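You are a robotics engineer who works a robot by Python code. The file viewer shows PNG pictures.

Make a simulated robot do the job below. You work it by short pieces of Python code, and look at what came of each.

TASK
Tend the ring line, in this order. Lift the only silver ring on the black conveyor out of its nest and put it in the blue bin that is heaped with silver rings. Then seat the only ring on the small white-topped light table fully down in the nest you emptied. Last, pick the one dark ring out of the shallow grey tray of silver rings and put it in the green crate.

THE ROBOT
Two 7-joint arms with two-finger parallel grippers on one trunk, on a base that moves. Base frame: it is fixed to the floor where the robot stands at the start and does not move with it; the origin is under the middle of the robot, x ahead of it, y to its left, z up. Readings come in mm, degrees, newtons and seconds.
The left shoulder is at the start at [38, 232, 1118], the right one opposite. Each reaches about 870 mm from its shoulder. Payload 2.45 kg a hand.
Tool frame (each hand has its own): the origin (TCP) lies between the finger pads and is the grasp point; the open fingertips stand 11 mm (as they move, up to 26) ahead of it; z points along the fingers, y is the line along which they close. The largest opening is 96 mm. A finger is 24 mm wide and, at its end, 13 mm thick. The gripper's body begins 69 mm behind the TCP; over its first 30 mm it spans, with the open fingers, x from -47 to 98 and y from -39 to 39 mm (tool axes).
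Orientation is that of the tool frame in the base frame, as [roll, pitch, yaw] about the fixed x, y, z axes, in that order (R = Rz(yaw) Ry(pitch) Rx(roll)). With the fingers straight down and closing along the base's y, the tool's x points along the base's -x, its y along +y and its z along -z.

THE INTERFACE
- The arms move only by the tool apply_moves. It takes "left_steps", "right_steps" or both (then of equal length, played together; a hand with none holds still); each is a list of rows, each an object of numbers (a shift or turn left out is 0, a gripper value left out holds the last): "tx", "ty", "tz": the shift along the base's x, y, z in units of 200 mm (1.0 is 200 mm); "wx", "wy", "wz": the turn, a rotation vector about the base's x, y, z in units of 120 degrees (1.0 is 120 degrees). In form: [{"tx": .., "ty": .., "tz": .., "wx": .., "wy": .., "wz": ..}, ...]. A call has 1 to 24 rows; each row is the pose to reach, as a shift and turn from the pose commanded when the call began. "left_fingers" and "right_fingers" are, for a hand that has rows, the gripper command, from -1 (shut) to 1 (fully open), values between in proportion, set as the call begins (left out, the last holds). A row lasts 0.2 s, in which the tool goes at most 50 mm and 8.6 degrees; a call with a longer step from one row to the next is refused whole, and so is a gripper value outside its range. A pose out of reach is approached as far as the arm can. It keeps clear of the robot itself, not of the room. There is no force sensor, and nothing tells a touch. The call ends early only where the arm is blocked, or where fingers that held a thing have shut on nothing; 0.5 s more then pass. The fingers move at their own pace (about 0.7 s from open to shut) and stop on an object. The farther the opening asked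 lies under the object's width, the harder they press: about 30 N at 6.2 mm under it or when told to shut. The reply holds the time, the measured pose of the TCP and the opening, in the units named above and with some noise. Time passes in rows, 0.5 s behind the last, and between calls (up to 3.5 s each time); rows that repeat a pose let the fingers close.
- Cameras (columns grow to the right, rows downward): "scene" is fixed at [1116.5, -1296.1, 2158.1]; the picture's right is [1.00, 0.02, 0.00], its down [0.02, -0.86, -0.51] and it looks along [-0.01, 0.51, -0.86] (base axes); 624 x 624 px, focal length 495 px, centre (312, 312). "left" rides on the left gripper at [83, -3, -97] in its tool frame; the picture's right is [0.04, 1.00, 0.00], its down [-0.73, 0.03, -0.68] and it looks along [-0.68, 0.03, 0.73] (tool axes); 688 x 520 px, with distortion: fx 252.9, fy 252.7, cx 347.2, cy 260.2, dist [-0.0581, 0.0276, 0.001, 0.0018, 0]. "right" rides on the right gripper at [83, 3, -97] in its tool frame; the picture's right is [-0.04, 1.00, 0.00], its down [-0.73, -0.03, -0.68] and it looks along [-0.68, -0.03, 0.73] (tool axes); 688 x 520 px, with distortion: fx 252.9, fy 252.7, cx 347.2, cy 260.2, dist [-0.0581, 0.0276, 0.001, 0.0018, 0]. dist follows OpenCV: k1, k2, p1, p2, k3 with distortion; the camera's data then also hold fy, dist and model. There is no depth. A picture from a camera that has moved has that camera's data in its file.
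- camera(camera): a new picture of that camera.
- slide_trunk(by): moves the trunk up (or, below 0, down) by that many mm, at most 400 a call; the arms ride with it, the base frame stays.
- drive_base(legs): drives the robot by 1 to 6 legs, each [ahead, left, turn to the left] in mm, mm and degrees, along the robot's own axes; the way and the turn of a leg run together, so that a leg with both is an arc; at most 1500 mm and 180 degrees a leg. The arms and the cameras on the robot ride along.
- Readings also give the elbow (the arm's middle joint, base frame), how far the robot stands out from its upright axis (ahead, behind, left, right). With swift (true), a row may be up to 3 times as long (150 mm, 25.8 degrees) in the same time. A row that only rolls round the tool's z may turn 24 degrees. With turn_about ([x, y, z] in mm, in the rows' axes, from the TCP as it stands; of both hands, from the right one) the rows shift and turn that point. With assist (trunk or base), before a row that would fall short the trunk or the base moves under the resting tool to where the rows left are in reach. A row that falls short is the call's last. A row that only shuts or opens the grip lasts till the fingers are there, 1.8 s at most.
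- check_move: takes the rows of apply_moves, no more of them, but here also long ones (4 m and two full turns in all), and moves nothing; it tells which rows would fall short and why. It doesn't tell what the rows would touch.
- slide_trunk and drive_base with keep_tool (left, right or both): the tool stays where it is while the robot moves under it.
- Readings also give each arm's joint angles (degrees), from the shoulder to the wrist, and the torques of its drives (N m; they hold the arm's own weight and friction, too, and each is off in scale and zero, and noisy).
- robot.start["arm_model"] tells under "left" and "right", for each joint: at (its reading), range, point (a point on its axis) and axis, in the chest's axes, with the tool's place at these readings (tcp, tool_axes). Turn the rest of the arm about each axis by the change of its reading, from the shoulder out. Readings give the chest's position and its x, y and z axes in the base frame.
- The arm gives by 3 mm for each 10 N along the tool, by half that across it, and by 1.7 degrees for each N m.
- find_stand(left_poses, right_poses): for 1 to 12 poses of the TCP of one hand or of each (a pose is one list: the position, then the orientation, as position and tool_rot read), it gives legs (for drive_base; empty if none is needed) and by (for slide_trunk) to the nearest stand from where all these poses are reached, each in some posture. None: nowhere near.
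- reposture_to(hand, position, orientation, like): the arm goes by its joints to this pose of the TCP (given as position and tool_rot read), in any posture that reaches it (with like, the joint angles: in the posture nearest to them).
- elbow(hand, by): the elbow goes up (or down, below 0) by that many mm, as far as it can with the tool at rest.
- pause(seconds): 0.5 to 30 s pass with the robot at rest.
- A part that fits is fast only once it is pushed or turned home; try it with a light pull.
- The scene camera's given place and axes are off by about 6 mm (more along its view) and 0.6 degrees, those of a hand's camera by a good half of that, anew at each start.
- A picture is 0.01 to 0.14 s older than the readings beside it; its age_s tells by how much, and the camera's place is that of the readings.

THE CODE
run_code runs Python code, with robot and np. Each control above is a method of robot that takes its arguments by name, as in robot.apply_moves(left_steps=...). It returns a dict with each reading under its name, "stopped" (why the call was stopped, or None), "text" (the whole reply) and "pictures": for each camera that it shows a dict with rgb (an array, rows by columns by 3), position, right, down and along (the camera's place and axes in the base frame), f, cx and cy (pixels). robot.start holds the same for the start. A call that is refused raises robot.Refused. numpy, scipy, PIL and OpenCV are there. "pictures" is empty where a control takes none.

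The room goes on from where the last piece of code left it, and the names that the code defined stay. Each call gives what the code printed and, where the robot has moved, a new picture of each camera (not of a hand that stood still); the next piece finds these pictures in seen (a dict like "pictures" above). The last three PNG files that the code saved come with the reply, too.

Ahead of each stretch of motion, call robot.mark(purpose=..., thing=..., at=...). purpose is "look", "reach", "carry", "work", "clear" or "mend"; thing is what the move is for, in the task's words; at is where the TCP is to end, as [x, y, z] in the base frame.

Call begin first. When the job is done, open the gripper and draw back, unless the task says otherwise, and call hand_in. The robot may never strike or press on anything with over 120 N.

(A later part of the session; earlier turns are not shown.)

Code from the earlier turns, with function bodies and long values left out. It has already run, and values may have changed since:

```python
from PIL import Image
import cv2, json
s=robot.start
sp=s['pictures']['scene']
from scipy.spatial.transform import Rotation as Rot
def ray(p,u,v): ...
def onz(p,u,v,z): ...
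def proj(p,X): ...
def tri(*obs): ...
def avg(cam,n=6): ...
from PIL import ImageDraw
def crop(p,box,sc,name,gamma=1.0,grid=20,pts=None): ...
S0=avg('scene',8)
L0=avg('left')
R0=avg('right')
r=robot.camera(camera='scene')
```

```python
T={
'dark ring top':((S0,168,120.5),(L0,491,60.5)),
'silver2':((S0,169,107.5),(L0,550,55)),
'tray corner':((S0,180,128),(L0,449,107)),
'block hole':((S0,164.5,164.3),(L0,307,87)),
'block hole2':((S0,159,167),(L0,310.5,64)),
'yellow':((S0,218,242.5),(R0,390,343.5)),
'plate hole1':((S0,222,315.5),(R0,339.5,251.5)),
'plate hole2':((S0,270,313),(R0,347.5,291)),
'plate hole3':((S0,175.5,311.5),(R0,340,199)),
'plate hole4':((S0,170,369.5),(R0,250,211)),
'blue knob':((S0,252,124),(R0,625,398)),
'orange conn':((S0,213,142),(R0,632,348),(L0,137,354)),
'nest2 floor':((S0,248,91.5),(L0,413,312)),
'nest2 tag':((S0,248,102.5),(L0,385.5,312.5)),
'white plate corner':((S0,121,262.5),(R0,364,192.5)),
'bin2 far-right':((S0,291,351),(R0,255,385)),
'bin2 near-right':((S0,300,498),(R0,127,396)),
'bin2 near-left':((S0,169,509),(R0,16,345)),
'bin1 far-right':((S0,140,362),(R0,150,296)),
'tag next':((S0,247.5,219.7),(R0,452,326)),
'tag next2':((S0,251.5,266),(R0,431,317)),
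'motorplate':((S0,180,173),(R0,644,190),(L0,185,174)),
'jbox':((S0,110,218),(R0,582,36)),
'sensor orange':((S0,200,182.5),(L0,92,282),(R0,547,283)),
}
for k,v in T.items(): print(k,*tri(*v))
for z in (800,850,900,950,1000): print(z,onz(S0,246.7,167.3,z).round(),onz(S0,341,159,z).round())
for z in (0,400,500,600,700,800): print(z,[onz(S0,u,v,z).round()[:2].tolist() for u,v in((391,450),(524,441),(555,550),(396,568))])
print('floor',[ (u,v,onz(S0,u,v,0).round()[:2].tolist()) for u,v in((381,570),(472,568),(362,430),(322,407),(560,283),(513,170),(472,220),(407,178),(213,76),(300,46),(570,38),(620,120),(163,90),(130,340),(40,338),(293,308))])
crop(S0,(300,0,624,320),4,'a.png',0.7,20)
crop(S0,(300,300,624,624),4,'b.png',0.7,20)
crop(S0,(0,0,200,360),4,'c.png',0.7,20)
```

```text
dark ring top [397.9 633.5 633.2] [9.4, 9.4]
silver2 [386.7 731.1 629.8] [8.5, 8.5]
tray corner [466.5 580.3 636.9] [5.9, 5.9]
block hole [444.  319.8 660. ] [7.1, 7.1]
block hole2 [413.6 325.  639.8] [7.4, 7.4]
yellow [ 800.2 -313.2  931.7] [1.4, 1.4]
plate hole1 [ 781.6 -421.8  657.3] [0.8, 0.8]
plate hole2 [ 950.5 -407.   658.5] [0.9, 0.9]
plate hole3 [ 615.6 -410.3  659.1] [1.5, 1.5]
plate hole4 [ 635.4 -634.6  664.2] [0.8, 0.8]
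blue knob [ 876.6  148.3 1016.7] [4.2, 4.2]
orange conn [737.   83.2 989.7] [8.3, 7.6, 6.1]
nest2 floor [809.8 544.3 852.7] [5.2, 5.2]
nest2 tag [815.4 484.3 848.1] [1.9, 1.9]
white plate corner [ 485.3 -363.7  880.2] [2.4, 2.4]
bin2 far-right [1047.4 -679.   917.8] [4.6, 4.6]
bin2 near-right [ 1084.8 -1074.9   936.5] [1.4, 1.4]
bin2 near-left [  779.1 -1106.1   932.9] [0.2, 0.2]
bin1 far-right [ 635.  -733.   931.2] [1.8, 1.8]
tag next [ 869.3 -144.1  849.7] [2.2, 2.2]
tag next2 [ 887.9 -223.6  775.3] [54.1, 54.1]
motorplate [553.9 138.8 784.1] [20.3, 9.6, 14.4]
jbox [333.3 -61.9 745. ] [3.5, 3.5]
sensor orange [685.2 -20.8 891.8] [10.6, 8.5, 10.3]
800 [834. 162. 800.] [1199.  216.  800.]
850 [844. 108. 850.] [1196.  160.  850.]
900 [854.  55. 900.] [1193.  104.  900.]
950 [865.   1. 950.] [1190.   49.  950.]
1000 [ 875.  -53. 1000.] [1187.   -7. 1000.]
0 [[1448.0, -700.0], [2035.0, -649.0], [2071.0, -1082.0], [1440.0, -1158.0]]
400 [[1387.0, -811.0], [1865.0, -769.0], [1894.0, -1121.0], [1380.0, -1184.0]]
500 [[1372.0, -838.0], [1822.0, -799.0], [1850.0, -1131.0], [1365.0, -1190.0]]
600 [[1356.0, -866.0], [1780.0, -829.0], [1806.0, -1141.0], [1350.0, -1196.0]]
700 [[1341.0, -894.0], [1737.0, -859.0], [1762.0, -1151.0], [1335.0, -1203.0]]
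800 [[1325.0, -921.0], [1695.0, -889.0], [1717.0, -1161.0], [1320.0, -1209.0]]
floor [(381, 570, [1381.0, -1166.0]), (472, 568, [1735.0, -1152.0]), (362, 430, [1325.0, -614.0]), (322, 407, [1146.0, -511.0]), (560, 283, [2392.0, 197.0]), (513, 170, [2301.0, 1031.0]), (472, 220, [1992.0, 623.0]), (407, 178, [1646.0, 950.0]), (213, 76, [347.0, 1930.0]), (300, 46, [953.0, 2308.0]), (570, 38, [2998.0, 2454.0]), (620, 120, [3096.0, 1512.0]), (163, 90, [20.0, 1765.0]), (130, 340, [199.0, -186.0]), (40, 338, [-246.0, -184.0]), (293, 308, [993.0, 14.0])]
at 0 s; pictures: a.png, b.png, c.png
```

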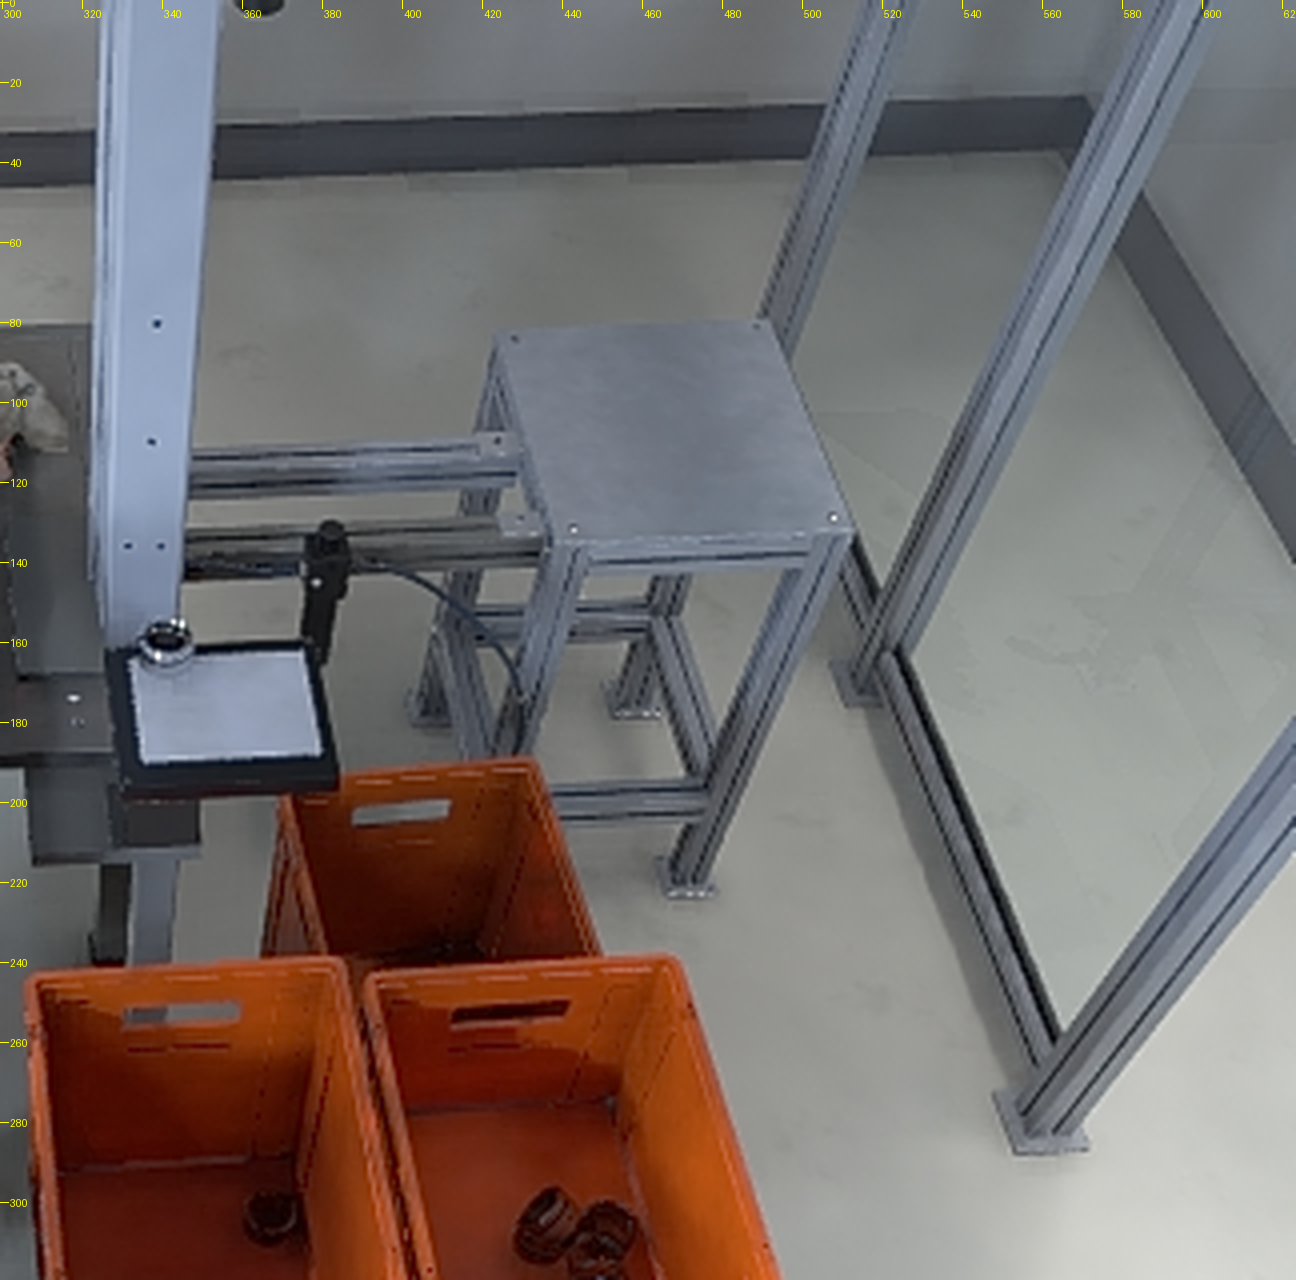

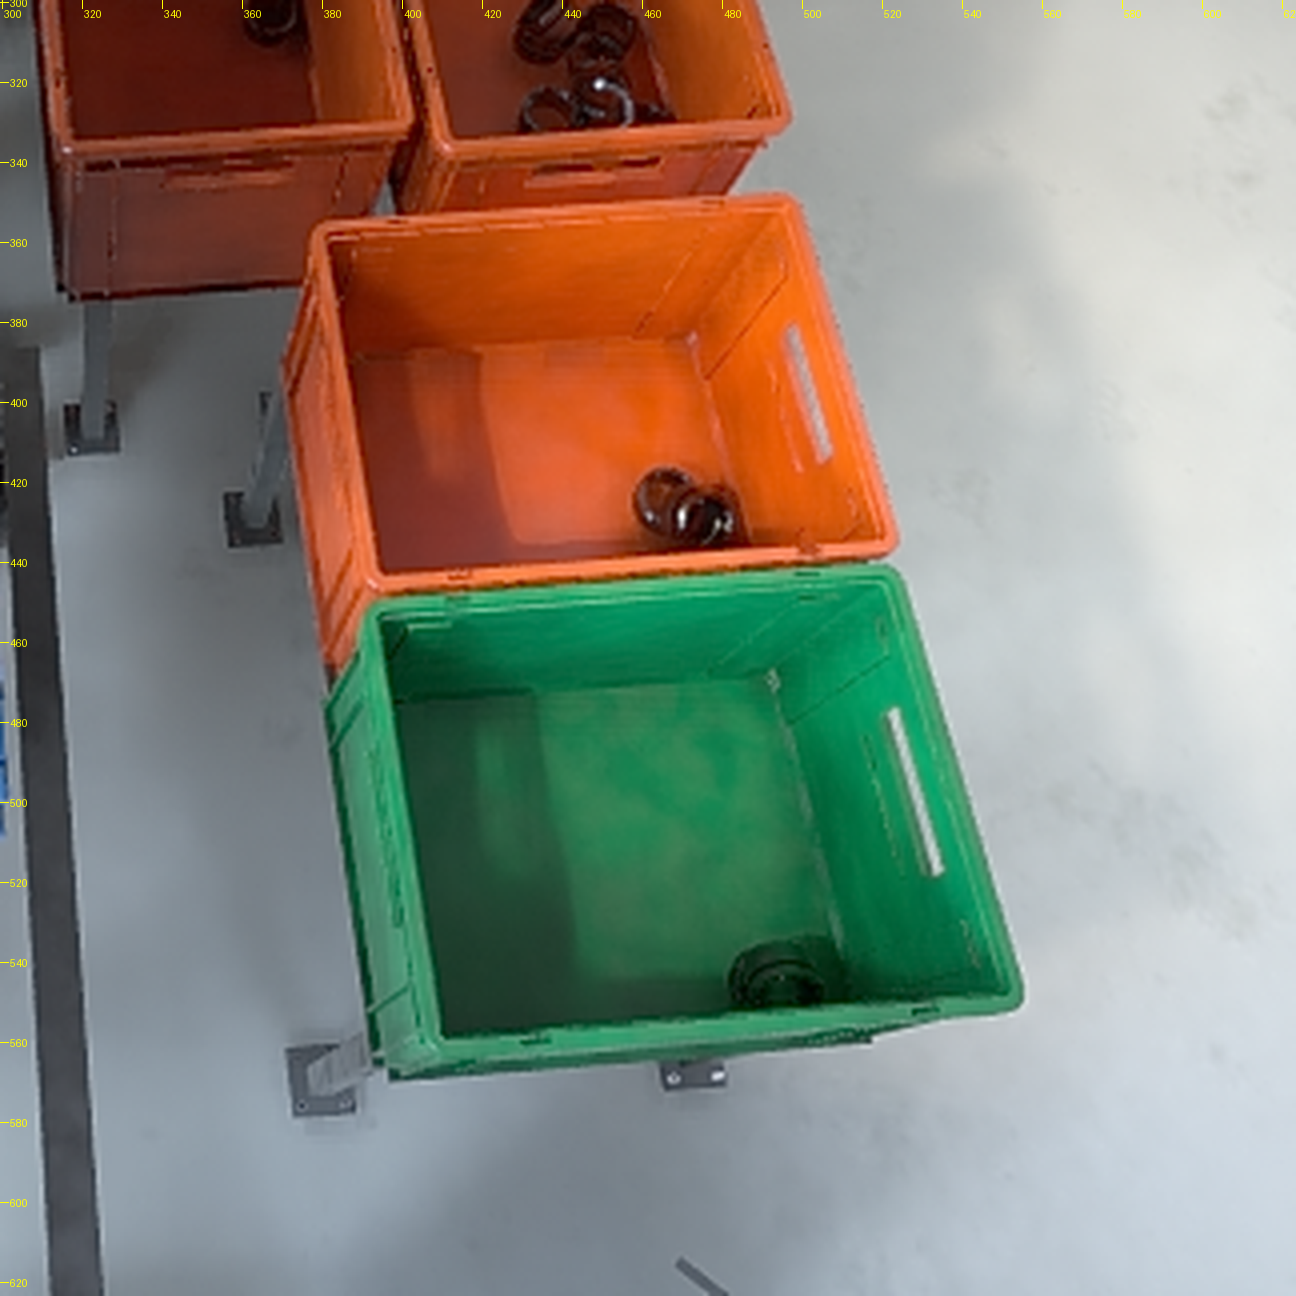

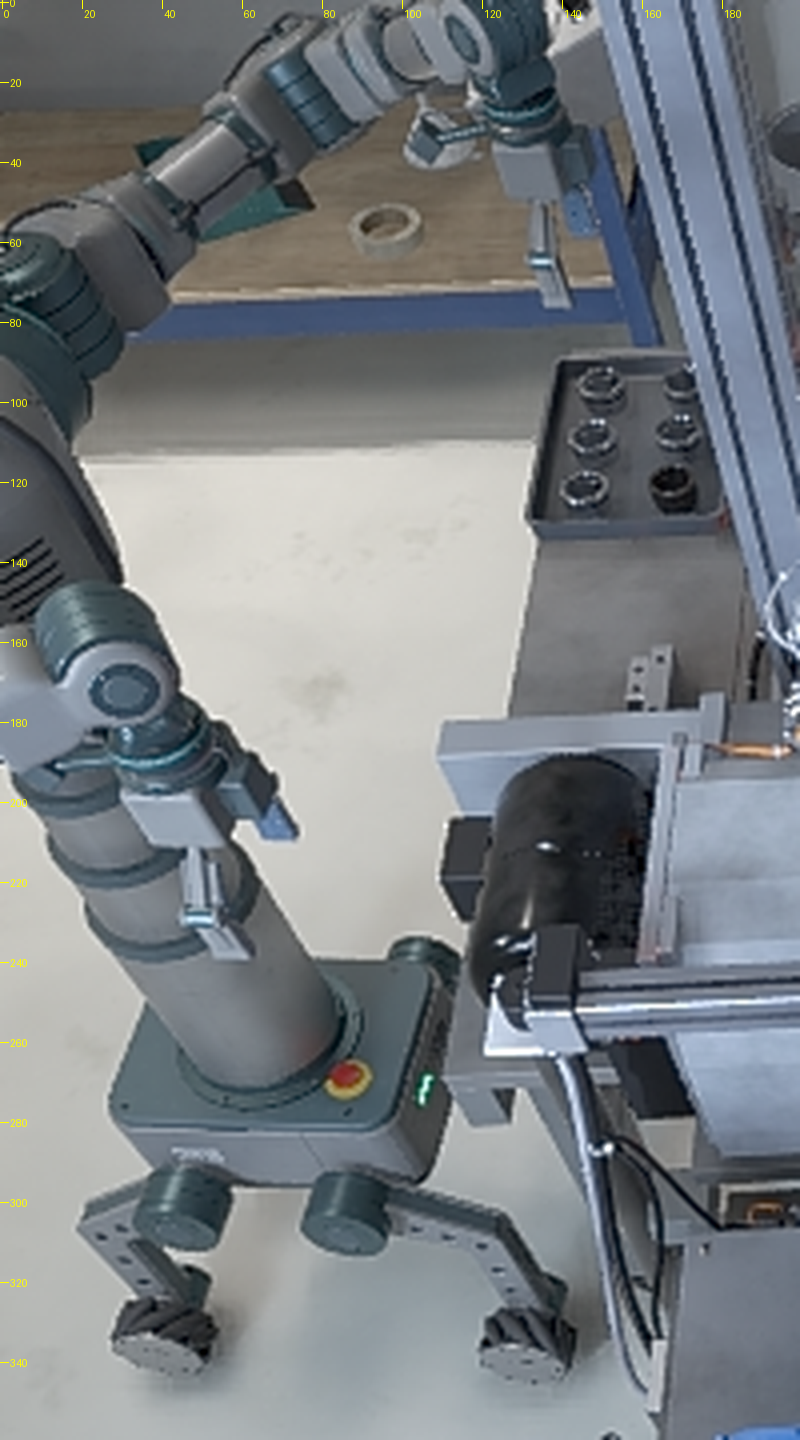

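```python
def toolR(az,tilt,roll=0):
    # fingers point down, leaned by tilt toward azimuth az; roll 0: camera on the robot's (near/lower) side; roll 180: camera on the far/upper side
    R0_=np.array([[-1,0,0],[0,1,0],[0,0,-1.]]).T
    return Rot.from_euler('z',az,degrees=True).as_matrix()@Rot.from_euler('y',-tilt,degrees=True).as_matrix()@R0_@Rot.from_euler('z',roll,degrees=True).as_matrix()
def rpy(R): return Rot.from_matrix(R).as_euler('xyz',degrees=True).round(2).tolist()
def Rof(r): return Rot.from_euler('xyz',r,degrees=True).as_matrix()
def fs(hand,poses):
    try:
        r=robot.find_stand(**{hand+'_poses':[list(map(float,p))+rpy(R) for p,R in poses]})
        return r['text']
    except robot.Refused as e: return 'REF '+str(e)
for h in('left','right'):
    print(h,'nest',fs(h,[([853,55,890],toolR(0,0))]))
    for t in(0,30,45,60,75):
        print(h,'light',t,fs(h,[([1193,104,895],toolR(0,t,180))]))
    print(h,'bin',fs(h,[([900,-830,850],toolR(-45,0))]))
    print(h,'green',fs(h,[([1540,-1030,600],toolR(0,0))]))
    print(h,'dark',fs(h,[([398,633,625],toolR(0,0))]))
print(proj(R0,[[1193,104,900],[853,55,895]]),proj(L0,[[1193,104,900],[853,55,895]]))
crop(R0,(420,240,688,440),5,'a.png',0.7,20)
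crop(L0,(0,220,260,420),5,'b.png',0.7,20)
```

```text
left nest legs: [[225.0, -300.0, 0.0], [0.0, 0.0, -15.0]]
by: -100.0
left light 0 legs: None
by: None
left light 30 legs: None
by: None
left light 45 legs: None
by: None
left light 60 legs: None
by: None
left light 75 legs: [[225.0, -300.0, 0.0], [0.0, 0.0, -30.0]]
by: -200.0
left bin legs: [[225.0, -975.0, 0.0], [0.0, 0.0, -30.0]]
by: 0.0
left green legs: None
by: None
left dark legs: []
by: -200.0
right nest legs: [[150.0, 225.0, 0.0], [0.0, 0.0, 30.0]]
by: -100.0
right light 0 legs: None
by: None
right light 30 legs: None
by: None
right light 45 legs: None
by: None
right light 60 legs: [[150.0, 225.0, 0.0], [0.0, 0.0, 60.0]]
by: -200.0
right light 75 legs: [[150.0, 225.0, 0.0], [0.0, 0.0, 60.0]]
by: -200.0
right bin legs: [[300.0, -450.0, 0.0], [0.0, 0.0, 15.0]]
by: 0.0
right green legs: None
by: None
right dark legs: [[75.0, 450.0, 0.0]]
by: -100.0
[[507.74710023 392.30624251]
 [543.78416648 335.96112187]] [[244.65006891 397.45941449]
 [183.52690669 336.33301967]]
at 0 s; pictures: scene, a.png, b.png
```

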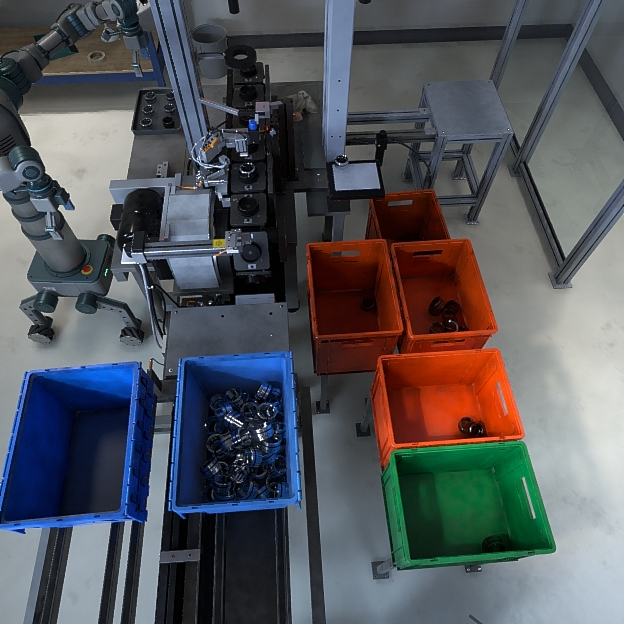

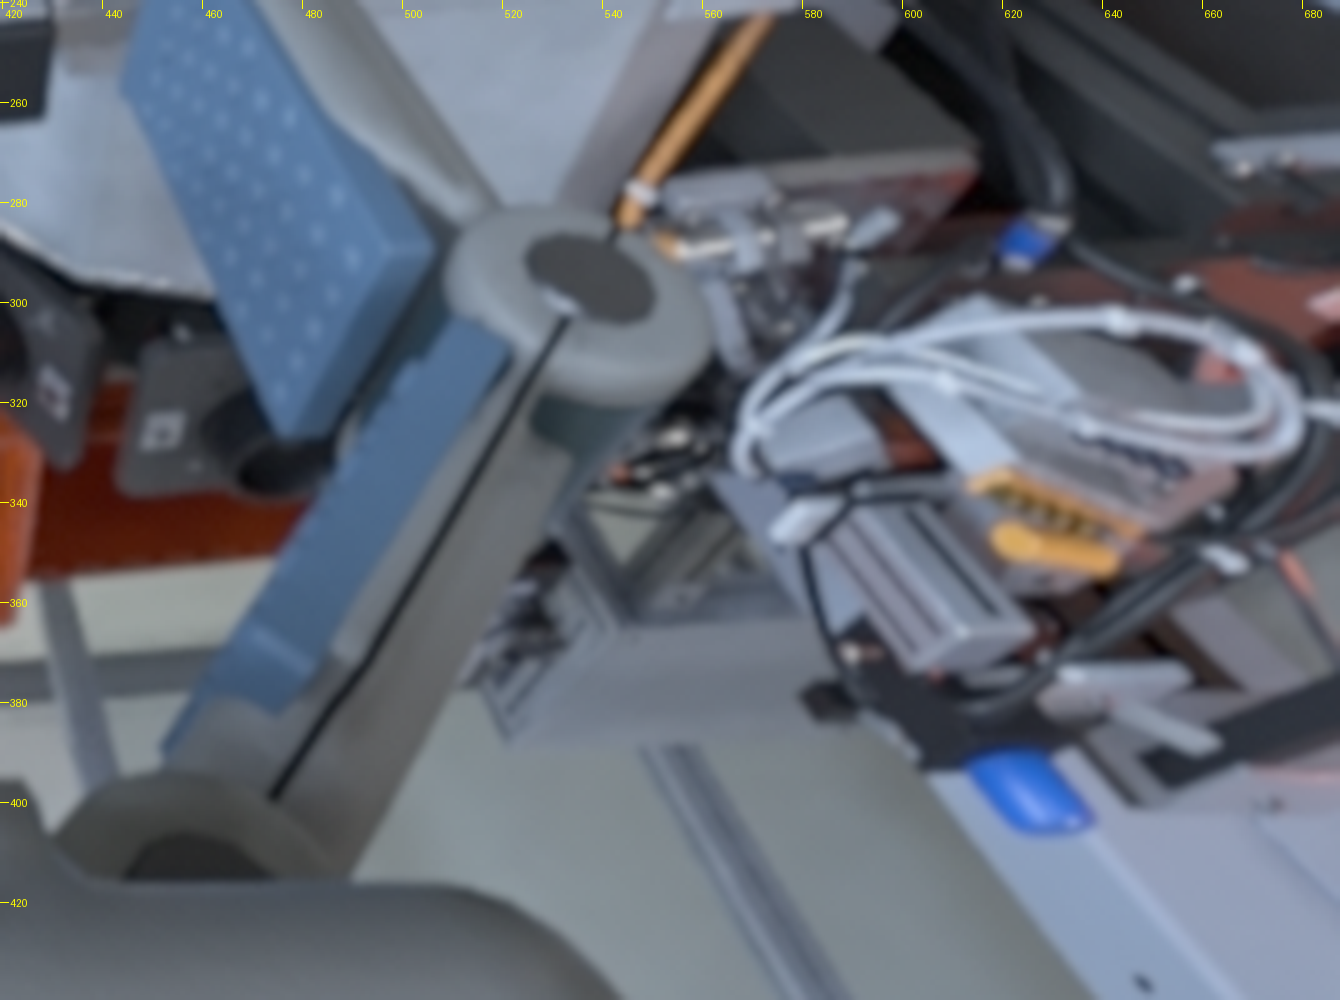

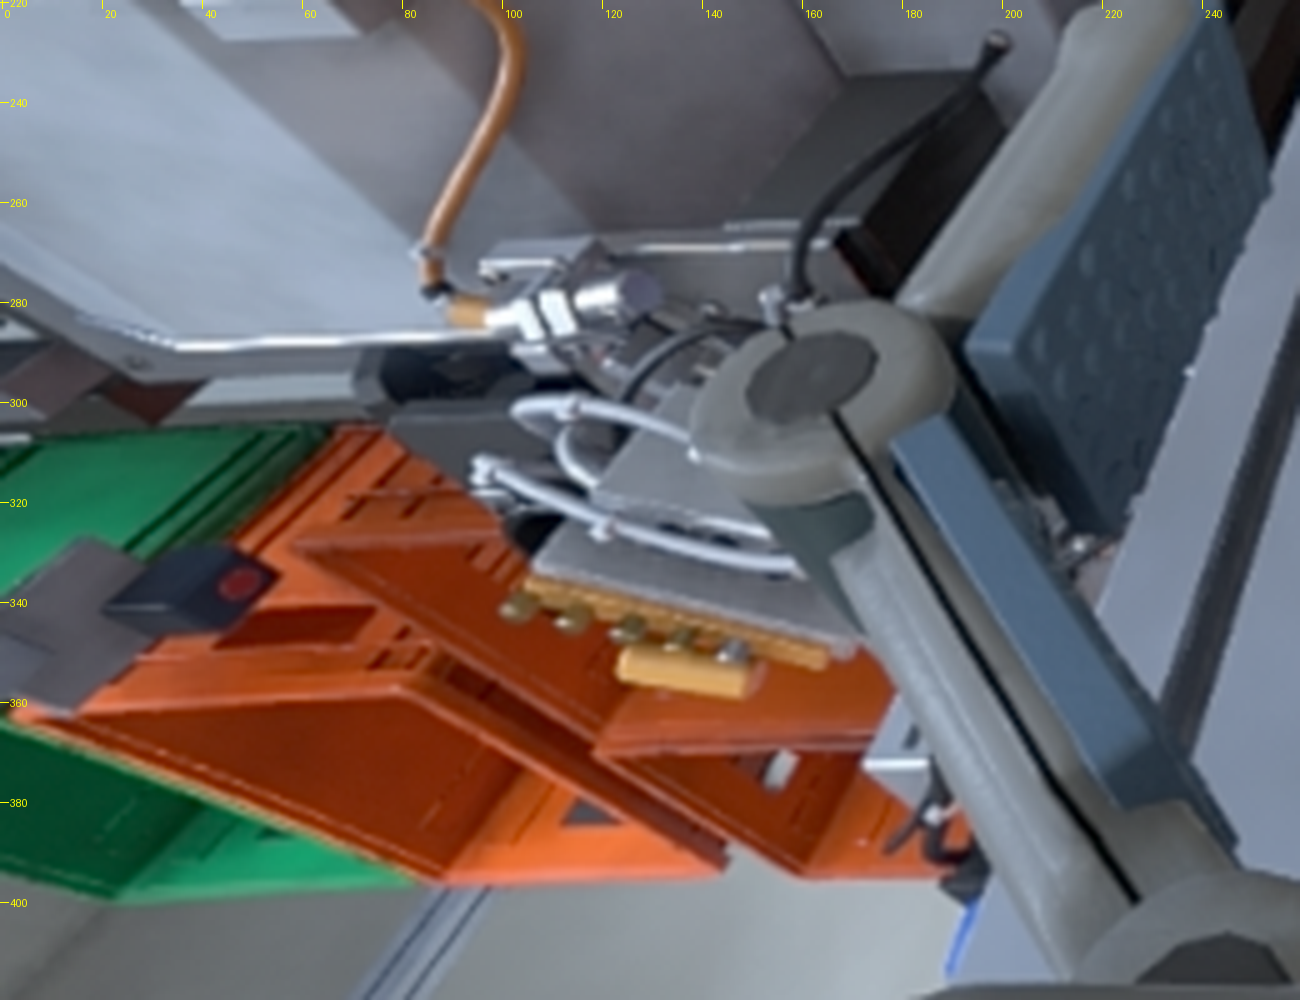

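```python
from scipy.optimize import least_squares
AM=robot.start['arm_model']
def rv(a,t):
    a=np.asarray(a,float);a=a/np.linalg.norm(a);K=np.array([[0,-a[2],a[1]],[a[2],0,-a[0]],[-a[1],a[0],0]])
    return np.eye(3)+np.sin(t)*K+(1-np.cos(t))*K@K
def fk(h,q,ch):
    m=AM[h];R=ch[1].copy();t=ch[0].copy();P=[]
    for i in range(7):
        p=np.array(m['point'][i]);P.append(R@p+t)
        Ri=rv(m['axis'][i],np.radians(q[i]-m['at'][i]))
        t=R@(p-Ri@p)+t;R=R@Ri
    return R@np.array(m['tcp'])+t,R@np.array(m['tool_axes']).T,np.array(P)
def chest(r): return np.array(r['chest position'],float),np.array(r['chest axes'],float).T
C0=chest(robot.start)
def chest_at(x,y,hd,z=1118):
    Rz=rv([0,0,1],np.radians(hd)); return np.array([x,y,z])+Rz@np.array([23.2,0,0]),Rz@C0[1]
def ik(h,p,R,ch,q0,w=0.02,margin=1):
    lo,hi=np.array(AM[h]['range']).T;q0=np.clip(np.array(q0,float),lo+margin+.01,hi-margin-.01)
    def f(q):
        t,Rr,_=fk(h,q,ch);return np.r_[t-p,Rot.from_matrix(Rr@R.T).as_rotvec()*300,w*(q-q0)]
    s=least_squares(f,q0,bounds=(lo+margin,hi-margin),max_nfev=60)
    return s.x,np.linalg.norm(s.fun[:6])
for h in('left','right'):
    P=np.array(AM[h]['point']);print(h,np.linalg.norm(P[3]-P[1]),np.linalg.norm(P[5]-P[3]),np.linalg.norm(AM[h]['tcp']-P[5]))
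    print(fk(h,robot.start[h+'_joint angles'],C0)[0])
    t,R,P=fk(h,[0]*7,(np.zeros(3),np.eye(3)));print(t.round(),R.round(2),P.round())
T={'green far-left':((S0,391,450),(L0,3,362)),
'green near-left':((S0,407,564),(L0,22,399)),
'or1 far-left':((S0,307,243),(L0,119,370),(R0,316,333)),
'or3 far-left':((S0,378,356),(L0,81,356)),
'or1 near-left':((S0,314,337),(L0,58,328),(R0,316,333)),
'or1 far-left2':((S0,307,243),(R0,425,328)),
'or1 far-right':((S0,385,240),(R0,419,365)),
'or2 far-right':((S0,469,239),(R0,415,390)),
'cyl':((S0,241,139),(R0,613,367)),
'cyl low':((S0,243,154),(R0,580,344)),
'ring':((S0,246.7,167.3),(R0,553,333)),
'red':((S0,266.5,127.5),(R0,590,370)),
'bracket':((S0,224,159),(R0,583,324)),
'cable':((S0,224,165),(R0,569,327)),
'pink':((S0,263,106),(R0,675,400)),
'posthole':((S0,337,110),(R0,648,436)),
}
for k,v in T.items(): print(k,*tri(*v))
```

```text
left 344.61761417548 318.2286913526183 206.61280212029456
[ 448.77283933  385.58991223 1075.36672341]
[  19.  232. -866.] [[-1. -0.  0.]
 [-0.  1.  0.]
 [-0.  0. -1.]] [[  16.  161.    1.]
 [  16.  232.    1.]
 [  16.  232. -102.]
 [  48.  232. -342.]
 [  18.  232. -444.]
 [  18.  232. -659.]
 [  19.  233. -714.]]
right 344.59648866464096 318.2355888331787 206.61280212029456
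[ 395.45696444 -387.89827149 1104.37294368]
[  19. -232. -866.] [[-1. -0.  0.]
 [-0.  1.  0.]
 [-0.  0. -1.]] [[  16. -162.    1.]
 [  16. -232.    1.]
 [  16. -232. -102.]
 [  48. -232. -342.]
 [  18. -232. -444.]
 [  18. -232. -659.]
 [  19. -232. -714.]]
green far-left [1343.2 -896.3  726.3] [7.7, 7.7]
green near-left [ 1483.4 -1092.    747.2] [161.7, 161.7]
or1 far-left [1079.7 -359.2  840.7] [94.4, 100.2, 175.2]
or3 far-left [1312.7 -602.2  727.7] [0.8, 0.8]
or1 near-left [1106.6 -530.2  723.8] [4.4, 7.3, 8.1]
or1 far-left2 [1074.6 -147.   727. ] [0.1, 0.1]
or1 far-right [1362.7 -122.5  723.8] [1.4, 1.4]
or2 far-right [1681.8  -92.7  707.4] [5.4, 5.4]
cyl [833.7 128.7 972.2] [7.5, 7.5]
cyl low [838.  105.6 921.7] [4.7, 4.7]
ring [850.5  75.1 886.6] [4.1, 4.1]
red [924.7 180.2 954.6] [14.0, 14.0]
bracket [771.8  81.3 915. ] [1.6, 1.6]
cable [775.3  50.8 917.8] [3.6, 3.6]
pink [ 905.   263.1 1006.3] [6.1, 6.1]
posthole [1158.2  349.8  983.6] [53.5, 53.5]
at 0 s; pictures: none, as the robot has not moved
```

```python
for n,(u,v) in dict(pole=(362,95),railleg=(256,48),tleg=(440,38),leg2=(385,138),wheel=(403,10)).items(): print(n,onz(R0,u,v,0).round())
T={'table corner':((S0,110,268),(R0,453,26)),
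'bin1 far-left':((S0,26,372),(R0,0,130)),
'sens':((S0,150,364),(R0,225,213)),
'jbox1':((S0,110,218),(R0,582,36)),
'jbox2':((S0,112,204),(R0,662,10)),
'beam block':((S0,144,251),(R0,374,248)),
'beam block2':((S0,145,231),(R0,429,243)),
'beam block3':((S0,131,251),(R0,374,233)),
'gear top':((S0,169,183),(R0,596,220),(L0,50,205)),
}
for k,v in T.items(): print(k,*tri(*v))
for z in(500,550,600): print(z,[onz(R0,u,v,z).round()[:2].tolist() for u,v in((170,44),(137,49),(0,65),(160,90))], [onz(S0,u,v,z).round()[:2].tolist() for u,v in((42,528),(23,622),(48,528),(304,388),(318,622))])
print('table edge',[onz(S0,u,v,605).round()[:2].tolist() for u,v in((110,268),(127,178),(134,135),(140,87),(320,80))])
print('table far edge',[onz(L0,u,v,605).round()[:2].tolist() for u,v in((687,37),(555,210))])
print('post',[onz(L0,u,v,615).round()[:2].tolist() for u,v in((294,158),(335,156))])
print('motorplate',[onz(S0,u,v,800).round()[:2].tolist() for u,v in((109,188),(111,180))])
# top-down orthophotos at given heights
def ortho(p,z,x0,x1,y0,y1,res,name,gamma=.7):
    xs=np.arange(x0,x1,res);ys=np.arange(y1,y0,-res);X,Y=np.meshgrid(xs,ys)
    Pw=np.stack([X.ravel(),Y.ravel(),np.full(X.size,z)],1);uv=proj(p,Pw)
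    c=(Pw-p['position']);dep=c@p['along'];bad=dep<0.45*np.linalg.norm(c,axis=1);uv[bad]=-10
    a=cv2.remap(np.asarray(p['rgb'],np.float32),uv[:,0].reshape(X.shape).astype(np.float32),uv[:,1].reshape(X.shape).astype(np.float32),cv2.INTER_CUBIC)
    im=Image.fromarray((np.clip(a/255,0,1)**gamma*255).astype(np.uint8));d=ImageDraw.Draw(im)
    g=[k for k in(5,10,20,50,100,200,500) if k/res>=60][0]
    for x in range(int(-(-x0//g)*g),int(x1),g):
        d.text(((x-x0)/res+2,2),str(x),fill='yellow')
        for y in range(int(-(-y0//g)*g),int(y1),g):
            a_,b_=(x-x0)/res,(y1-y)/res;d.line([a_-2,b_,a_+2,b_],fill='yellow');d.line([a_,b_-2,a_,b_+2],fill='yellow')
    for y in range(int(-(-y0//g)*g),int(y1),g): d.text((2,(y1-y)/res),str(y),fill='yellow')
    im.save(name);return im
ortho(R0,600,100,1100,-1000,200,1.2,'a.png')
```

```text
pole [ 506. -331.    0.]
railleg [ 338. -724.    0.]
tleg [337. -50.   0.]
leg2 [ 678. -228.    0.]
wheel [ 260. -192.    0.]
table corner [ 314.7 -196.1  611.4] [4.8, 4.8]
bin1 far-left [ 358.2 -757.6  924.1] [25.8, 25.8]
sens [ 593.  -652.5  741.4] [2.6, 2.6]
jbox1 [333.3 -61.9 745. ] [3.5, 3.5]
jbox2 [319.6  20.8 736. ] [0.3, 0.3]
beam block [ 563.2 -346.   911.8] [7.0, 7.0]
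beam block2 [ 553.2 -266.7  914.7] [6.3, 6.3]
beam block3 [ 526.7 -350.2  920.5] [4.2, 4.2]
gear top [558.3  -1.1 871.7] [18.2, 11.3, 12.2]
500 [[315.0, -764.0], [321.0, -839.0], [352.0, -1144.0], [394.0, -832.0]] [[276.0, -1102.0], [297.0, -1348.0], [295.0, -1102.0], [1074.0, -623.0], [1134.0, -1331.0]]
550 [[315.0, -737.0], [321.0, -807.0], [349.0, -1089.0], [388.0, -799.0]] [[302.0, -1108.0], [321.0, -1347.0], [320.0, -1108.0], [1075.0, -643.0], [1134.0, -1330.0]]
600 [[315.0, -710.0], [320.0, -774.0], [347.0, -1035.0], [383.0, -767.0]] [[327.0, -1114.0], [346.0, -1345.0], [345.0, -1113.0], [1077.0, -664.0], [1133.0, -1329.0]]
table edge [[314.0, -187.0], [277.0, 295.0], [251.0, 572.0], [208.0, 928.0], [1110.0, 1004.0]]
table far edge [[364.0, 942.0], [686.0, 940.0]]
post [[578.0, 274.0], [571.0, 364.0]]
motorplate [[326.0, 42.0], [324.0, 84.0]]
at 0 s; pictures: a.png
```

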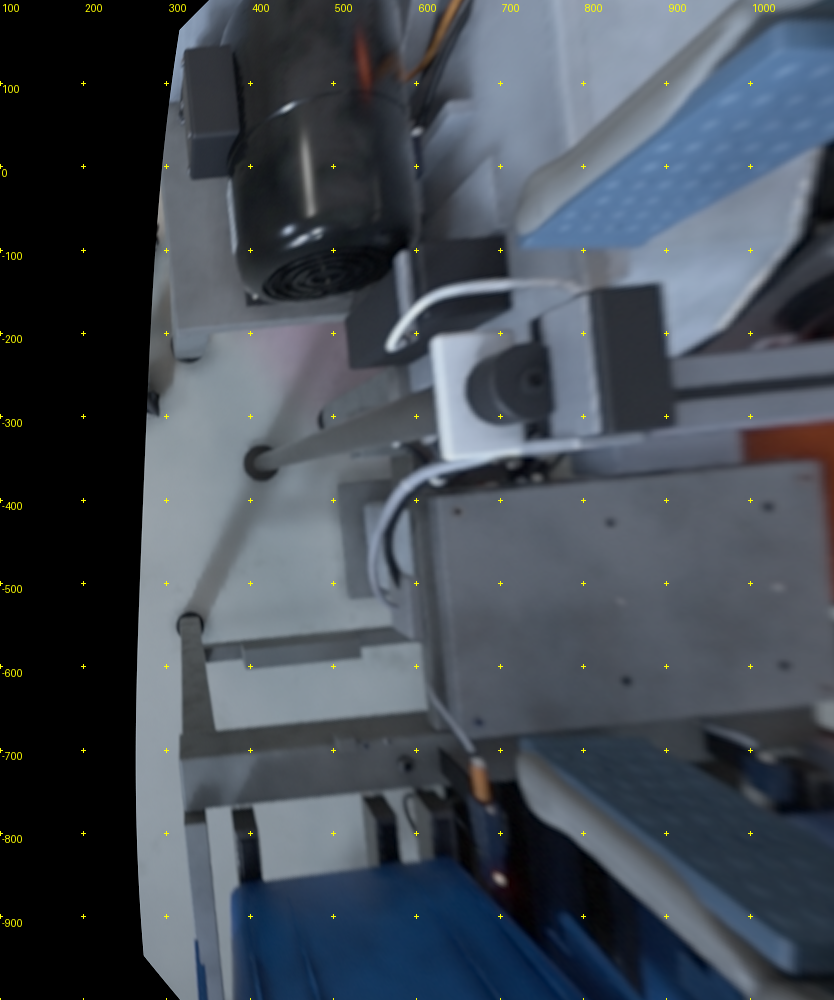

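```python
def row(dp,dR=None):
    w=Rot.from_matrix(dR).as_rotvec(degrees=True)/120 if dR is not None else np.zeros(3)
    dp=np.asarray(dp)/200
    return dict(tx=float(dp[0]),ty=float(dp[1]),tz=float(dp[2]),wx=float(w[0]),wy=float(w[1]),wz=float(w[2]))
st=robot.start
p0=np.array(st['right_position']);Rr=Rof(st['right_tool_rot'])
for x,z in((890,1118),(930,1118),(930,1000),(970,1000),(930,900),(970,900),(1020,900),(1070,900),(1070,830),(1130,830),(1200,830)):
    r=robot.check_move(right_steps=[row(np.array([x,-232,z])-p0,toolR(0,90)@Rr.T)])
    print(x,z,r['text'])
```

```text
890 1118 right hand would fall short: row 1 (row 1: joint 1, 2 at its end (1 is at the shoulder); short by 80.0 mm and 14.0 degrees; another posture of the arm reaches the last pose; with assist the robot looks for a place from which the rows are in reach)
930 1118 right hand would fall short: row 1 (row 1: joint 1, 2 at its end (1 is at the shoulder); short by 121.0 mm and 19.0 degrees; the last pose is in reach with the trunk moved by -150.0 mm; with assist the robot looks for a place from which the rows are in reach)
930 1000 right hand would fall short: row 1 (row 1: joint 1, 2 at its end (1 is at the shoulder); short by 141.0 mm and 22.0 degrees; the last pose is in reach with the trunk moved by -100.0 mm; with assist the robot looks for a place from which the rows are in reach)
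970 1000 right hand would fall short: row 1 (row 1: joint 1, 2 at its end (1 is at the shoulder); short by 179.0 mm and 27.0 degrees; the last pose is in reach with the trunk moved by -250.0 mm; with assist the robot looks for a place from which the rows are in reach)
930 900 right hand would fall short: row 1 (row 1: joint 1, 2 at its end (1 is at the shoulder); short by 175.0 mm and 26.0 degrees; the last pose is in reach with the trunk moved by -250.0 mm; with assist the robot looks for a place from which the rows are in reach)
970 900 right hand would fall short: row 1 (row 1: joint 1, 2 at its end (1 is at the shoulder); short by 210.0 mm and 30.0 degrees; the last pose is in reach with the trunk moved by -200.0 mm; with assist the robot looks for a place from which the rows are in reach)
1020 900 right hand would fall short: row 1 (row 1: joint 1, 2 at its end (1 is at the shoulder); short by 257.0 mm and 34.0 degrees; no clear posture reaches the last pose from here; it does with the base 200.0 mm ahead and 0.0 to the left; with assist the robot looks for a place from which the rows are in reach)
1070 900 right hand would fall short: row 1 (row 1: joint 1, 2 at its end (1 is at the shoulder); short by 308.0 mm and 38.0 degrees; no clear posture reaches the last pose from here; it does with the base 200.0 mm ahead and 0.0 to the left and the trunk moved by -150.0; with assist the robot looks for a place from which the rows are in reach)
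1070 830 right hand would fall short: row 1 (row 1: joint 1, 2 at its end (1 is at the shoulder); short by 331.0 mm and 40.0 degrees; no clear posture reaches the last pose from here; it does with the base 200.0 mm ahead and 0.0 to the left and the trunk moved by -150.0; with assist the robot looks for a place from which the rows are in reach)
1130 830 right hand would fall short: row 1 (row 1: joint 1, 2 at its end (1 is at the shoulder); short by 391.0 mm and 44.0 degrees; no clear posture reaches the last pose from here; it does with the base 300.0 mm ahead and 0.0 to the left and the trunk moved by -150.0; with assist the robot looks for a place from which the rows are in reach)
1200 830 right hand would fall short: row 1 (row 1: joint 1, 2 at its end (1 is at the shoulder); short by 465.0 mm and 48.0 degrees; no clear posture reaches the last pose from here; it does with the base 450.0 mm ahead and 0.0 to the left; with assist the robot looks for a place from which the rows are in reach)
at 0 s; pictures: scene
```

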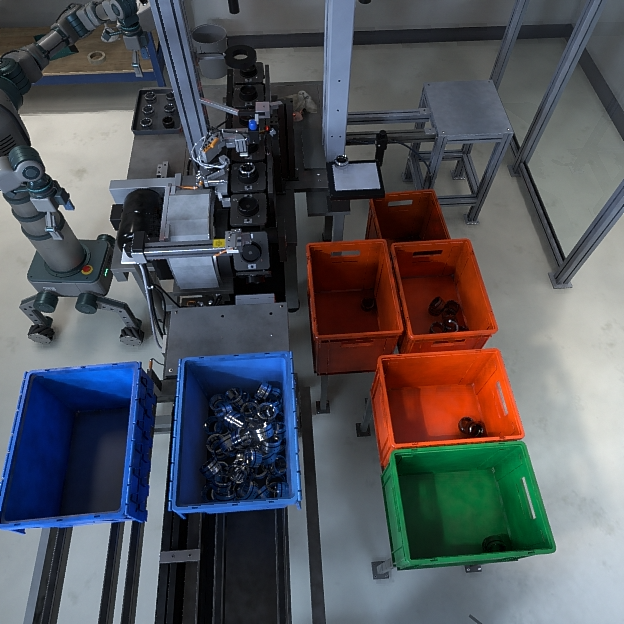

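```python
def adj(p,x):
    q=dict(p);R=Rot.from_rotvec(np.radians(x[:3])).as_matrix()
    for k in('right','down','along'): q[k]=R@p[k]
    q['position']=p['position']+x[3:6];return q
M=[ [('S',168,120.5),('L',491,60.5)],[('S',169,107.5),('L',550,55)],[('S',164.5,164.3),('L',307,87)],[('S',159,167),('L',310.5,64)],
[('S',218,242.5),('R',390,343.5)],[('S',222,315.5),('R',339.5,251.5)],[('S',270,313),('R',347.5,291)],[('S',175.5,311.5),('R',340,199)],[('S',170,369.5),('R',250,211)],
[('S',252,124),('R',625,398)],[('S',248,102.5),('L',385.5,312.5)],[('S',247.5,219.7),('R',452,326)],[('S',307,243),('R',425,328)],[('S',385,240),('R',419,365)],[('S',378,356),('L',81,356)]]
K=[([397,-387-54.5,1091.5],58,238.5),([397,-387+54.5,1091.5],70.5,208),([451,386.5-54.5,1063],138.7,76),([451,386.5+54.5,1063],145,57.5)]
cams0=dict(S=S0,L=L0,R=R0)
X0=np.array([tri(*[(cams0[c],u,v) for c,u,v in m])[0] for m in M])
def res(x):
    cs={c:adj(cams0[c],x[6*i:6*i+6]) for i,c in enumerate('SLR')};X=x[18:].reshape(-1,3);r=[]
    for m,P in zip(M,X):
        for c,u,v in m: r+=list((proj(cs[c],P)-[u,v])/0.7)
    for P,u,v in K: r+=list((proj(cs['S'],P)-[u,v])/1.5)
    return np.r_[r,x[:18]/np.array([.5]*3+[6]*3+([.3]*3+[3]*3)*2)]
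so=least_squares(res,np.r_[np.zeros(18),X0.ravel()],loss='soft_l1')
print(so.x[:18].round(2));print(so.x[18:].reshape(-1,3).round());print(so.fun.round(1))
Sx=so.x[:6];S=adj(S0,Sx)
def boxpts(x0,x1,y0,y1,z0,z1): return [[x,y,z] for x in(x0,x1) for y in(y0,y1) for z in(z0,z1)]
for n,(u,v) in dict(wheelFR=(130.5,339.7),wheelRR=(39.5,337.5)).items(): print(n,[onz(S,u,v,z).round().tolist() for z in(40,50,60)])
for n,(u,v) in dict(hipF=(87,306),hipR=(46,305),boxRR=(28,277),boxFR=(99,281),boxFL=(108,241),estop=(87,268),colfront=(62,272),coll=(45,262),colr=(84,255)).items(): print(n,[onz(S,u,v,z).round().tolist() for z in(150,200,250,300,350)])
crop(S,(0,220,160,360),8,'a.png',.7,10)
print(onz(S,246.7,167.3,890),onz(S,341,159,890))
```

```text
[-0.01  0.04  0.4   1.49  1.46  0.1   0.09 -0.09 -0.14  2.12  0.43 -0.6
 -0.1   0.01 -0.06  0.47 -1.59 -2.1 ]
[[ 394.  625.  642.]
 [ 384.  718.  643.]
 [ 440.  318.  662.]
 [ 410.  323.  641.]
 [ 794. -316.  934.]
 [ 777. -425.  661.]
 [ 945. -410.  662.]
 [ 612. -414.  663.]
 [ 633. -636.  666.]
 [ 869.  141. 1019.]
 [ 806.  480.  855.]
 [ 863. -149.  853.]
 [1067. -152.  730.]
 [1354. -126.  727.]
 [1309. -600.  729.]]
[-0.7  0.4  0.1  0.2 -0.2  0.2  0.   0.1 -0.   0.   0.   0.  -0.1  0.
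  0.   0.   0.1 -0.5 -0.3 -0.2 -0.1  0.2  0.2  0.1  0.1 -0.2 -0.1 -0.1
 -0.1  0.1  0.1  0.1  0.2 -0.2 -0.1 -0.1 -0.2 -0.8 -0.2 -0.1  0.3 -0.7
 -0.2 -0.3  0.  -0.5 -0.3 -0.2 -0.1  0.9  0.6  0.3 -0.1  0.5  0.4  0.3
 -0.   0.   0.   0.   0.8  0.  -0.2  0.6  0.6  0.   0.4  0.4 -0.   0.1
  0.8  0.2  0.2  0.   0.3 -0.3 -0.5  0.7  0.1 -0.2 -0.3  0.  -0.2  0.2
 -0.5 -0.7]
wheelFR [[211.0, -210.0, 40.0], [215.0, -215.0, 50.0], [219.0, -220.0, 60.0]]
wheelRR [[-232.0, -210.0, 40.0], [-226.0, -215.0, 50.0], [-220.0, -220.0, 60.0]]
hipF [[12.0, -92.0, 150.0], [39.0, -122.0, 200.0], [67.0, -152.0, 250.0], [94.0, -182.0, 300.0], [122.0, -212.0, 350.0]]
hipR [[-185.0, -92.0, 150.0], [-153.0, -122.0, 200.0], [-120.0, -152.0, 250.0], [-88.0, -182.0, 300.0], [-56.0, -212.0, 350.0]]
boxRR [[-323.0, 67.0, 150.0], [-288.0, 33.0, 200.0], [-252.0, -1.0, 250.0], [-216.0, -35.0, 300.0], [-180.0, -69.0, 350.0]]
boxFR [[33.0, 52.0, 150.0], [60.0, 19.0, 200.0], [87.0, -15.0, 250.0], [114.0, -48.0, 300.0], [141.0, -82.0, 350.0]]
boxFL [[18.0, 302.0, 150.0], [45.0, 263.0, 200.0], [72.0, 223.0, 250.0], [100.0, 183.0, 300.0], [127.0, 143.0, 350.0]]
estop [[-46.0, 129.0, 150.0], [-17.0, 93.0, 200.0], [12.0, 58.0, 250.0], [41.0, 23.0, 300.0], [70.0, -13.0, 350.0]]
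colfront [[-164.0, 101.0, 150.0], [-132.0, 66.0, 200.0], [-100.0, 32.0, 250.0], [-68.0, -3.0, 300.0], [-37.0, -38.0, 350.0]]
coll [[-267.0, 160.0, 150.0], [-233.0, 124.0, 200.0], [-198.0, 88.0, 250.0], [-164.0, 51.0, 300.0], [-129.0, 15.0, 350.0]]
colr [[-83.0, 209.0, 150.0], [-53.0, 172.0, 200.0], [-23.0, 134.0, 250.0], [7.0, 97.0, 300.0], [37.0, 59.0, 350.0]]
[843.57921008  64.7408582  890.        ] [1184.57082606  116.70878146  890.        ]
at 0 s; pictures: a.png
```

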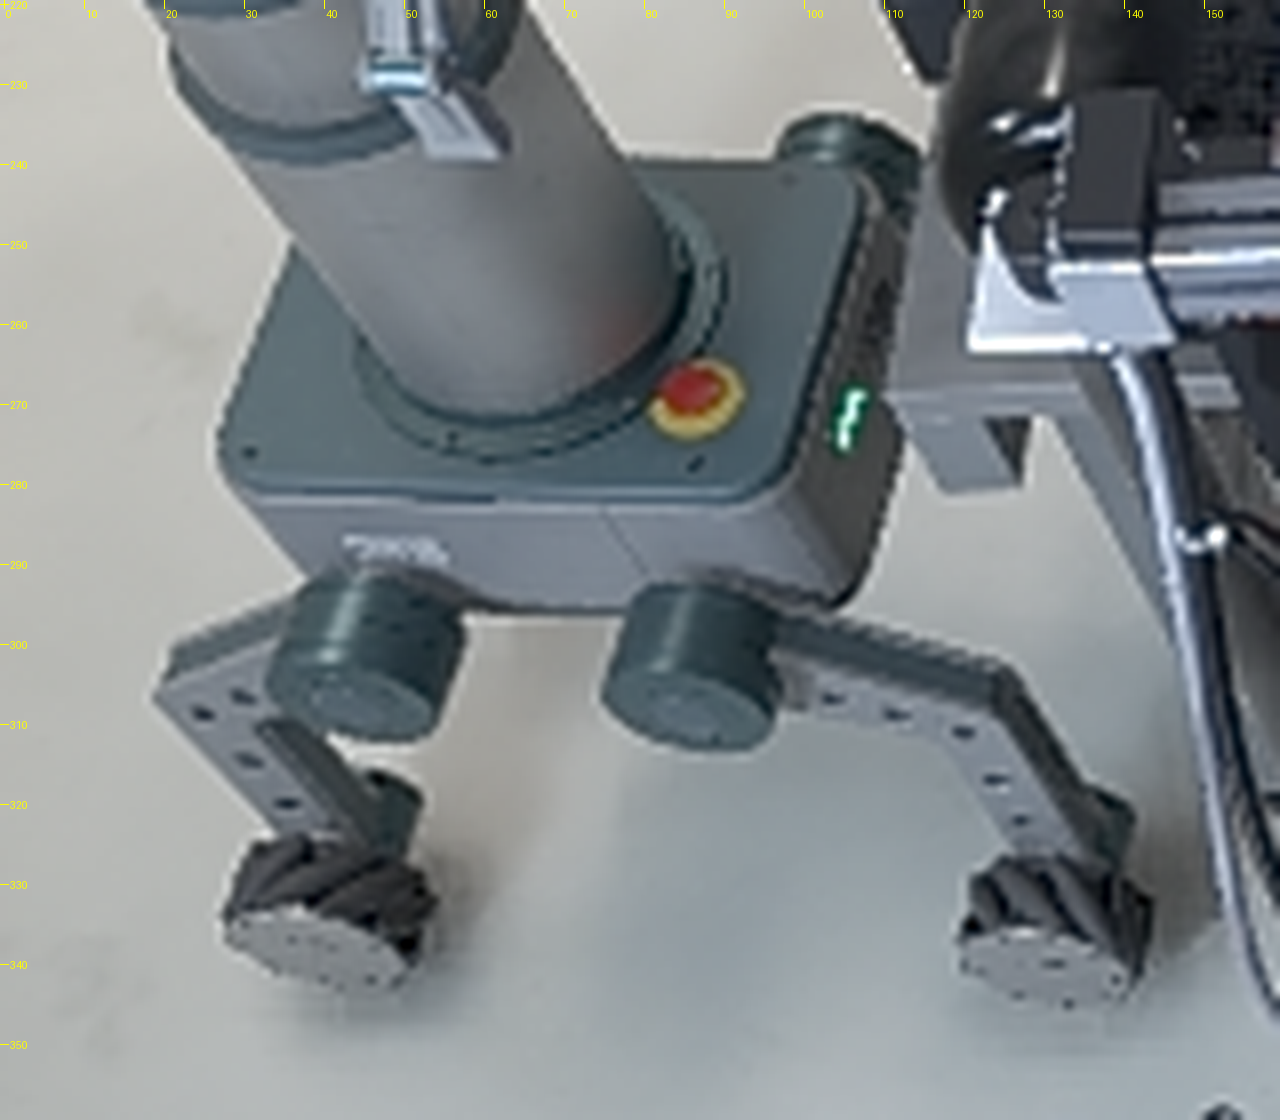

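```python
def rectd(P,x0,x1,y0,y1):
    dx=np.maximum(np.maximum(x0-P[0],P[0]-x1),0);dy=np.maximum(np.maximum(y0-P[1],P[1]-y1),0);return np.hypot(dx,dy)
OBS={'tleg':(337,-50,42,42),'pole':(506,-331,22,42),'leg2':(678,-228,42,42),'rleg':(338,-724,30,42)}
def clear(x,y,hd,det=False):
    c,s=np.cos(np.radians(hd)),np.sin(np.radians(hd));out={}
    for n,(ox,oy,r,rf) in OBS.items():
        P=np.abs([c*(ox-x)+s*(oy-y),-s*(ox-x)+c*(oy-y)])
        out[n]=min(rectd(P,167,275,160,217)-rf,rectd(P,0,135,0,90)-25-r,rectd(P,45,137,100,192)-r,rectd(P,90,255,135,168)-r,rectd(P,185,255,100,165)-r)
    a=np.radians(5);Q=[np.cos(a)*(x-312)+np.sin(a)*(y+198),-np.sin(a)*(x-312)+np.cos(a)*(y+198)]
    out['table']=rectd(Q,0,900,0,1130)-84
    out['rail']=rectd(Q,-45,900,-3000,-500)-84
    return {k:round(float(v)) for k,v in out.items()} if det else min(out.values())
def sh(x,y,hd,by=0,side=1):
    c,s=np.cos(np.radians(hd)),np.sin(np.radians(hd));f=40-0.33*by
    return np.array([x+c*f-s*232*side,y+s*f+c*232*side])
for cl in(20,30,40,50):
    best=[]
    for hd in range(-100,10,5):
        for x in range(60,400,10):
            for y in range(-450,-50,10):
                d=np.linalg.norm(sh(x,y,hd,-110)-[1185,117])
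                if d<860 and clear(x,y,hd)>=cl: best.append((round(d),x,y,hd))
    print(cl,sorted(best)[:4])
for cl in(40,60,80):
    best=[]
    for hd in range(-100,10,5):
        for x in range(60,400,10):
            for y in range(-600,-250,10):
                s_=sh(x,y,hd,0);d=max(np.linalg.norm(s_-[855,-70]),np.linalg.norm(s_-[830,-780]))
                if d<650 and clear(x,y,hd)>=cl: best.append((round(d),x,y,hd))
    print(cl,sorted(best)[:4],sorted([b for b in best if b[0]<625],key=lambda b:-b[3])[:4])
```

```text
20 [(775, 350, -370, -75), (784, 300, -310, -15), (784, 350, -360, -80), (787, 280, -300, -20)]
30 [(793, 290, -310, -15), (803, 280, -310, -15), (806, 280, -320, -15), (808, 290, -310, -10)]
40 [(820, 280, -320, -10), (830, 270, -320, -10), (836, 280, -320, -5), (839, 260, -320, -10)]
50 [(848, 270, -330, -5), (858, 260, -330, -5)]
40 [(494, 270, -440, -75), (496, 270, -460, -70), (501, 270, -450, -75), (503, 260, -460, -70)] [(622, 160, -570, -40), (616, 160, -560, -40), (621, 160, -550, -40), (608, 170, -560, -40)]
60 [(535, 230, -490, -65), (541, 220, -500, -60), (543, 220, -490, -65), (545, 210, -490, -60)] [(624, 140, -540, -45), (618, 150, -550, -45), (616, 150, -540, -45), (622, 150, -530, -45)]
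80 [(602, 170, -450, -60), (609, 170, -440, -60), (614, 160, -470, -55), (616, 160, -440, -60)] [(622, 150, -470, -55), (614, 160, -470, -55), (621, 160, -460, -55), (623, 150, -440, -60)]
at 0 s; pictures: none, as the robot has not moved
```

```python
def leg(a,b):
    th=np.radians(b[2]-a[2]);h=np.radians(a[2])+th/2;d=np.array(b[:2],float)-a[:2]
    k=1 if abs(th)<1e-6 else (th/2)/np.sin(th/2)
    return [float(k*(np.cos(h)*d[0]+np.sin(h)*d[1])),float(k*(-np.sin(h)*d[0]+np.cos(h)*d[1])),float(b[2]-a[2])]
def legpath(a,l,n=30):
    p=np.array(a,float);out=[p.copy()]
    for i in range(n):
        h=np.radians(p[2]+l[2]/n/2);p=p+np.array([np.cos(h)*l[0]-np.sin(h)*l[1],np.sin(h)*l[0]+np.cos(h)*l[1],l[2]])/n;out.append(p.copy())
    return np.array(out)
def show(r,keys=None):
    global last
    last=r;print(r['text'])
W=[(0,0,0),(0,-200,0),(100,-330,-30)]
legs=[leg(np.array(a),np.array(b)) for a,b in zip(W,W[1:])]
print(legs,[min(clear(*p) for p in legpath(a,l)) for a,l in zip(W,legs)])
robot.mark(purpose='reach',thing='silver ring on the black conveyor',at=[844,65,895])
show(robot.drive_base(legs=legs))
```

```text
[[0.0, -200.0, 0.0], [131.73878207957475, -100.83638138547599, -30.0]] [np.float64(20.801273872430336), np.float64(-39.04621483614287)]
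time: 4.2
left_position: [484.2, 155.5, 1073.4]
left_tool_rot: [-180.0, -0.1, 176.9]
left_opening: 95.7
left_joint angles: [100.0, 66.0, -68.3, 100.9, 97.4, -115.2, 37.0]
left_joint torques: [13.72, -1.58, 8.52, -0.03, 0.1, -0.15, -0.06]
left_elbow: [241.5, 314.2, 1143.0]
right_position: [390.2, -613.3, 1101.9]
right_tool_rot: [180.0, -0.1, 177.0]
right_opening: 96.0
right_joint angles: [-14.7, 115.5, 37.4, 109.0, -62.3, 95.8, -147.1]
right_joint torques: [10.35, 7.67, 4.66, -3.09, 0.03, -0.13, 0.1]
right_elbow: [98.1, -748.4, 1264.1]
trunk travel left (down, up): [-286.0, 280.0]
robot x, y, heading: [14.2, -205.6, -2.7]
stands out: [506.0, 295.0, 608.0, 614.0]
chest position: [35.3, -209.4, 1117.5]
chest axes: [[0.9945, -0.0519, -0.0912], [0.0521, 0.9986, 0.0], [0.0911, -0.0047, 0.9958]]
stopped in leg 2: the robot was blocked (the scanner: something stands in the base's way); the commanded pose is now the measured one
at 4 s; pictures: scene, right, left
```

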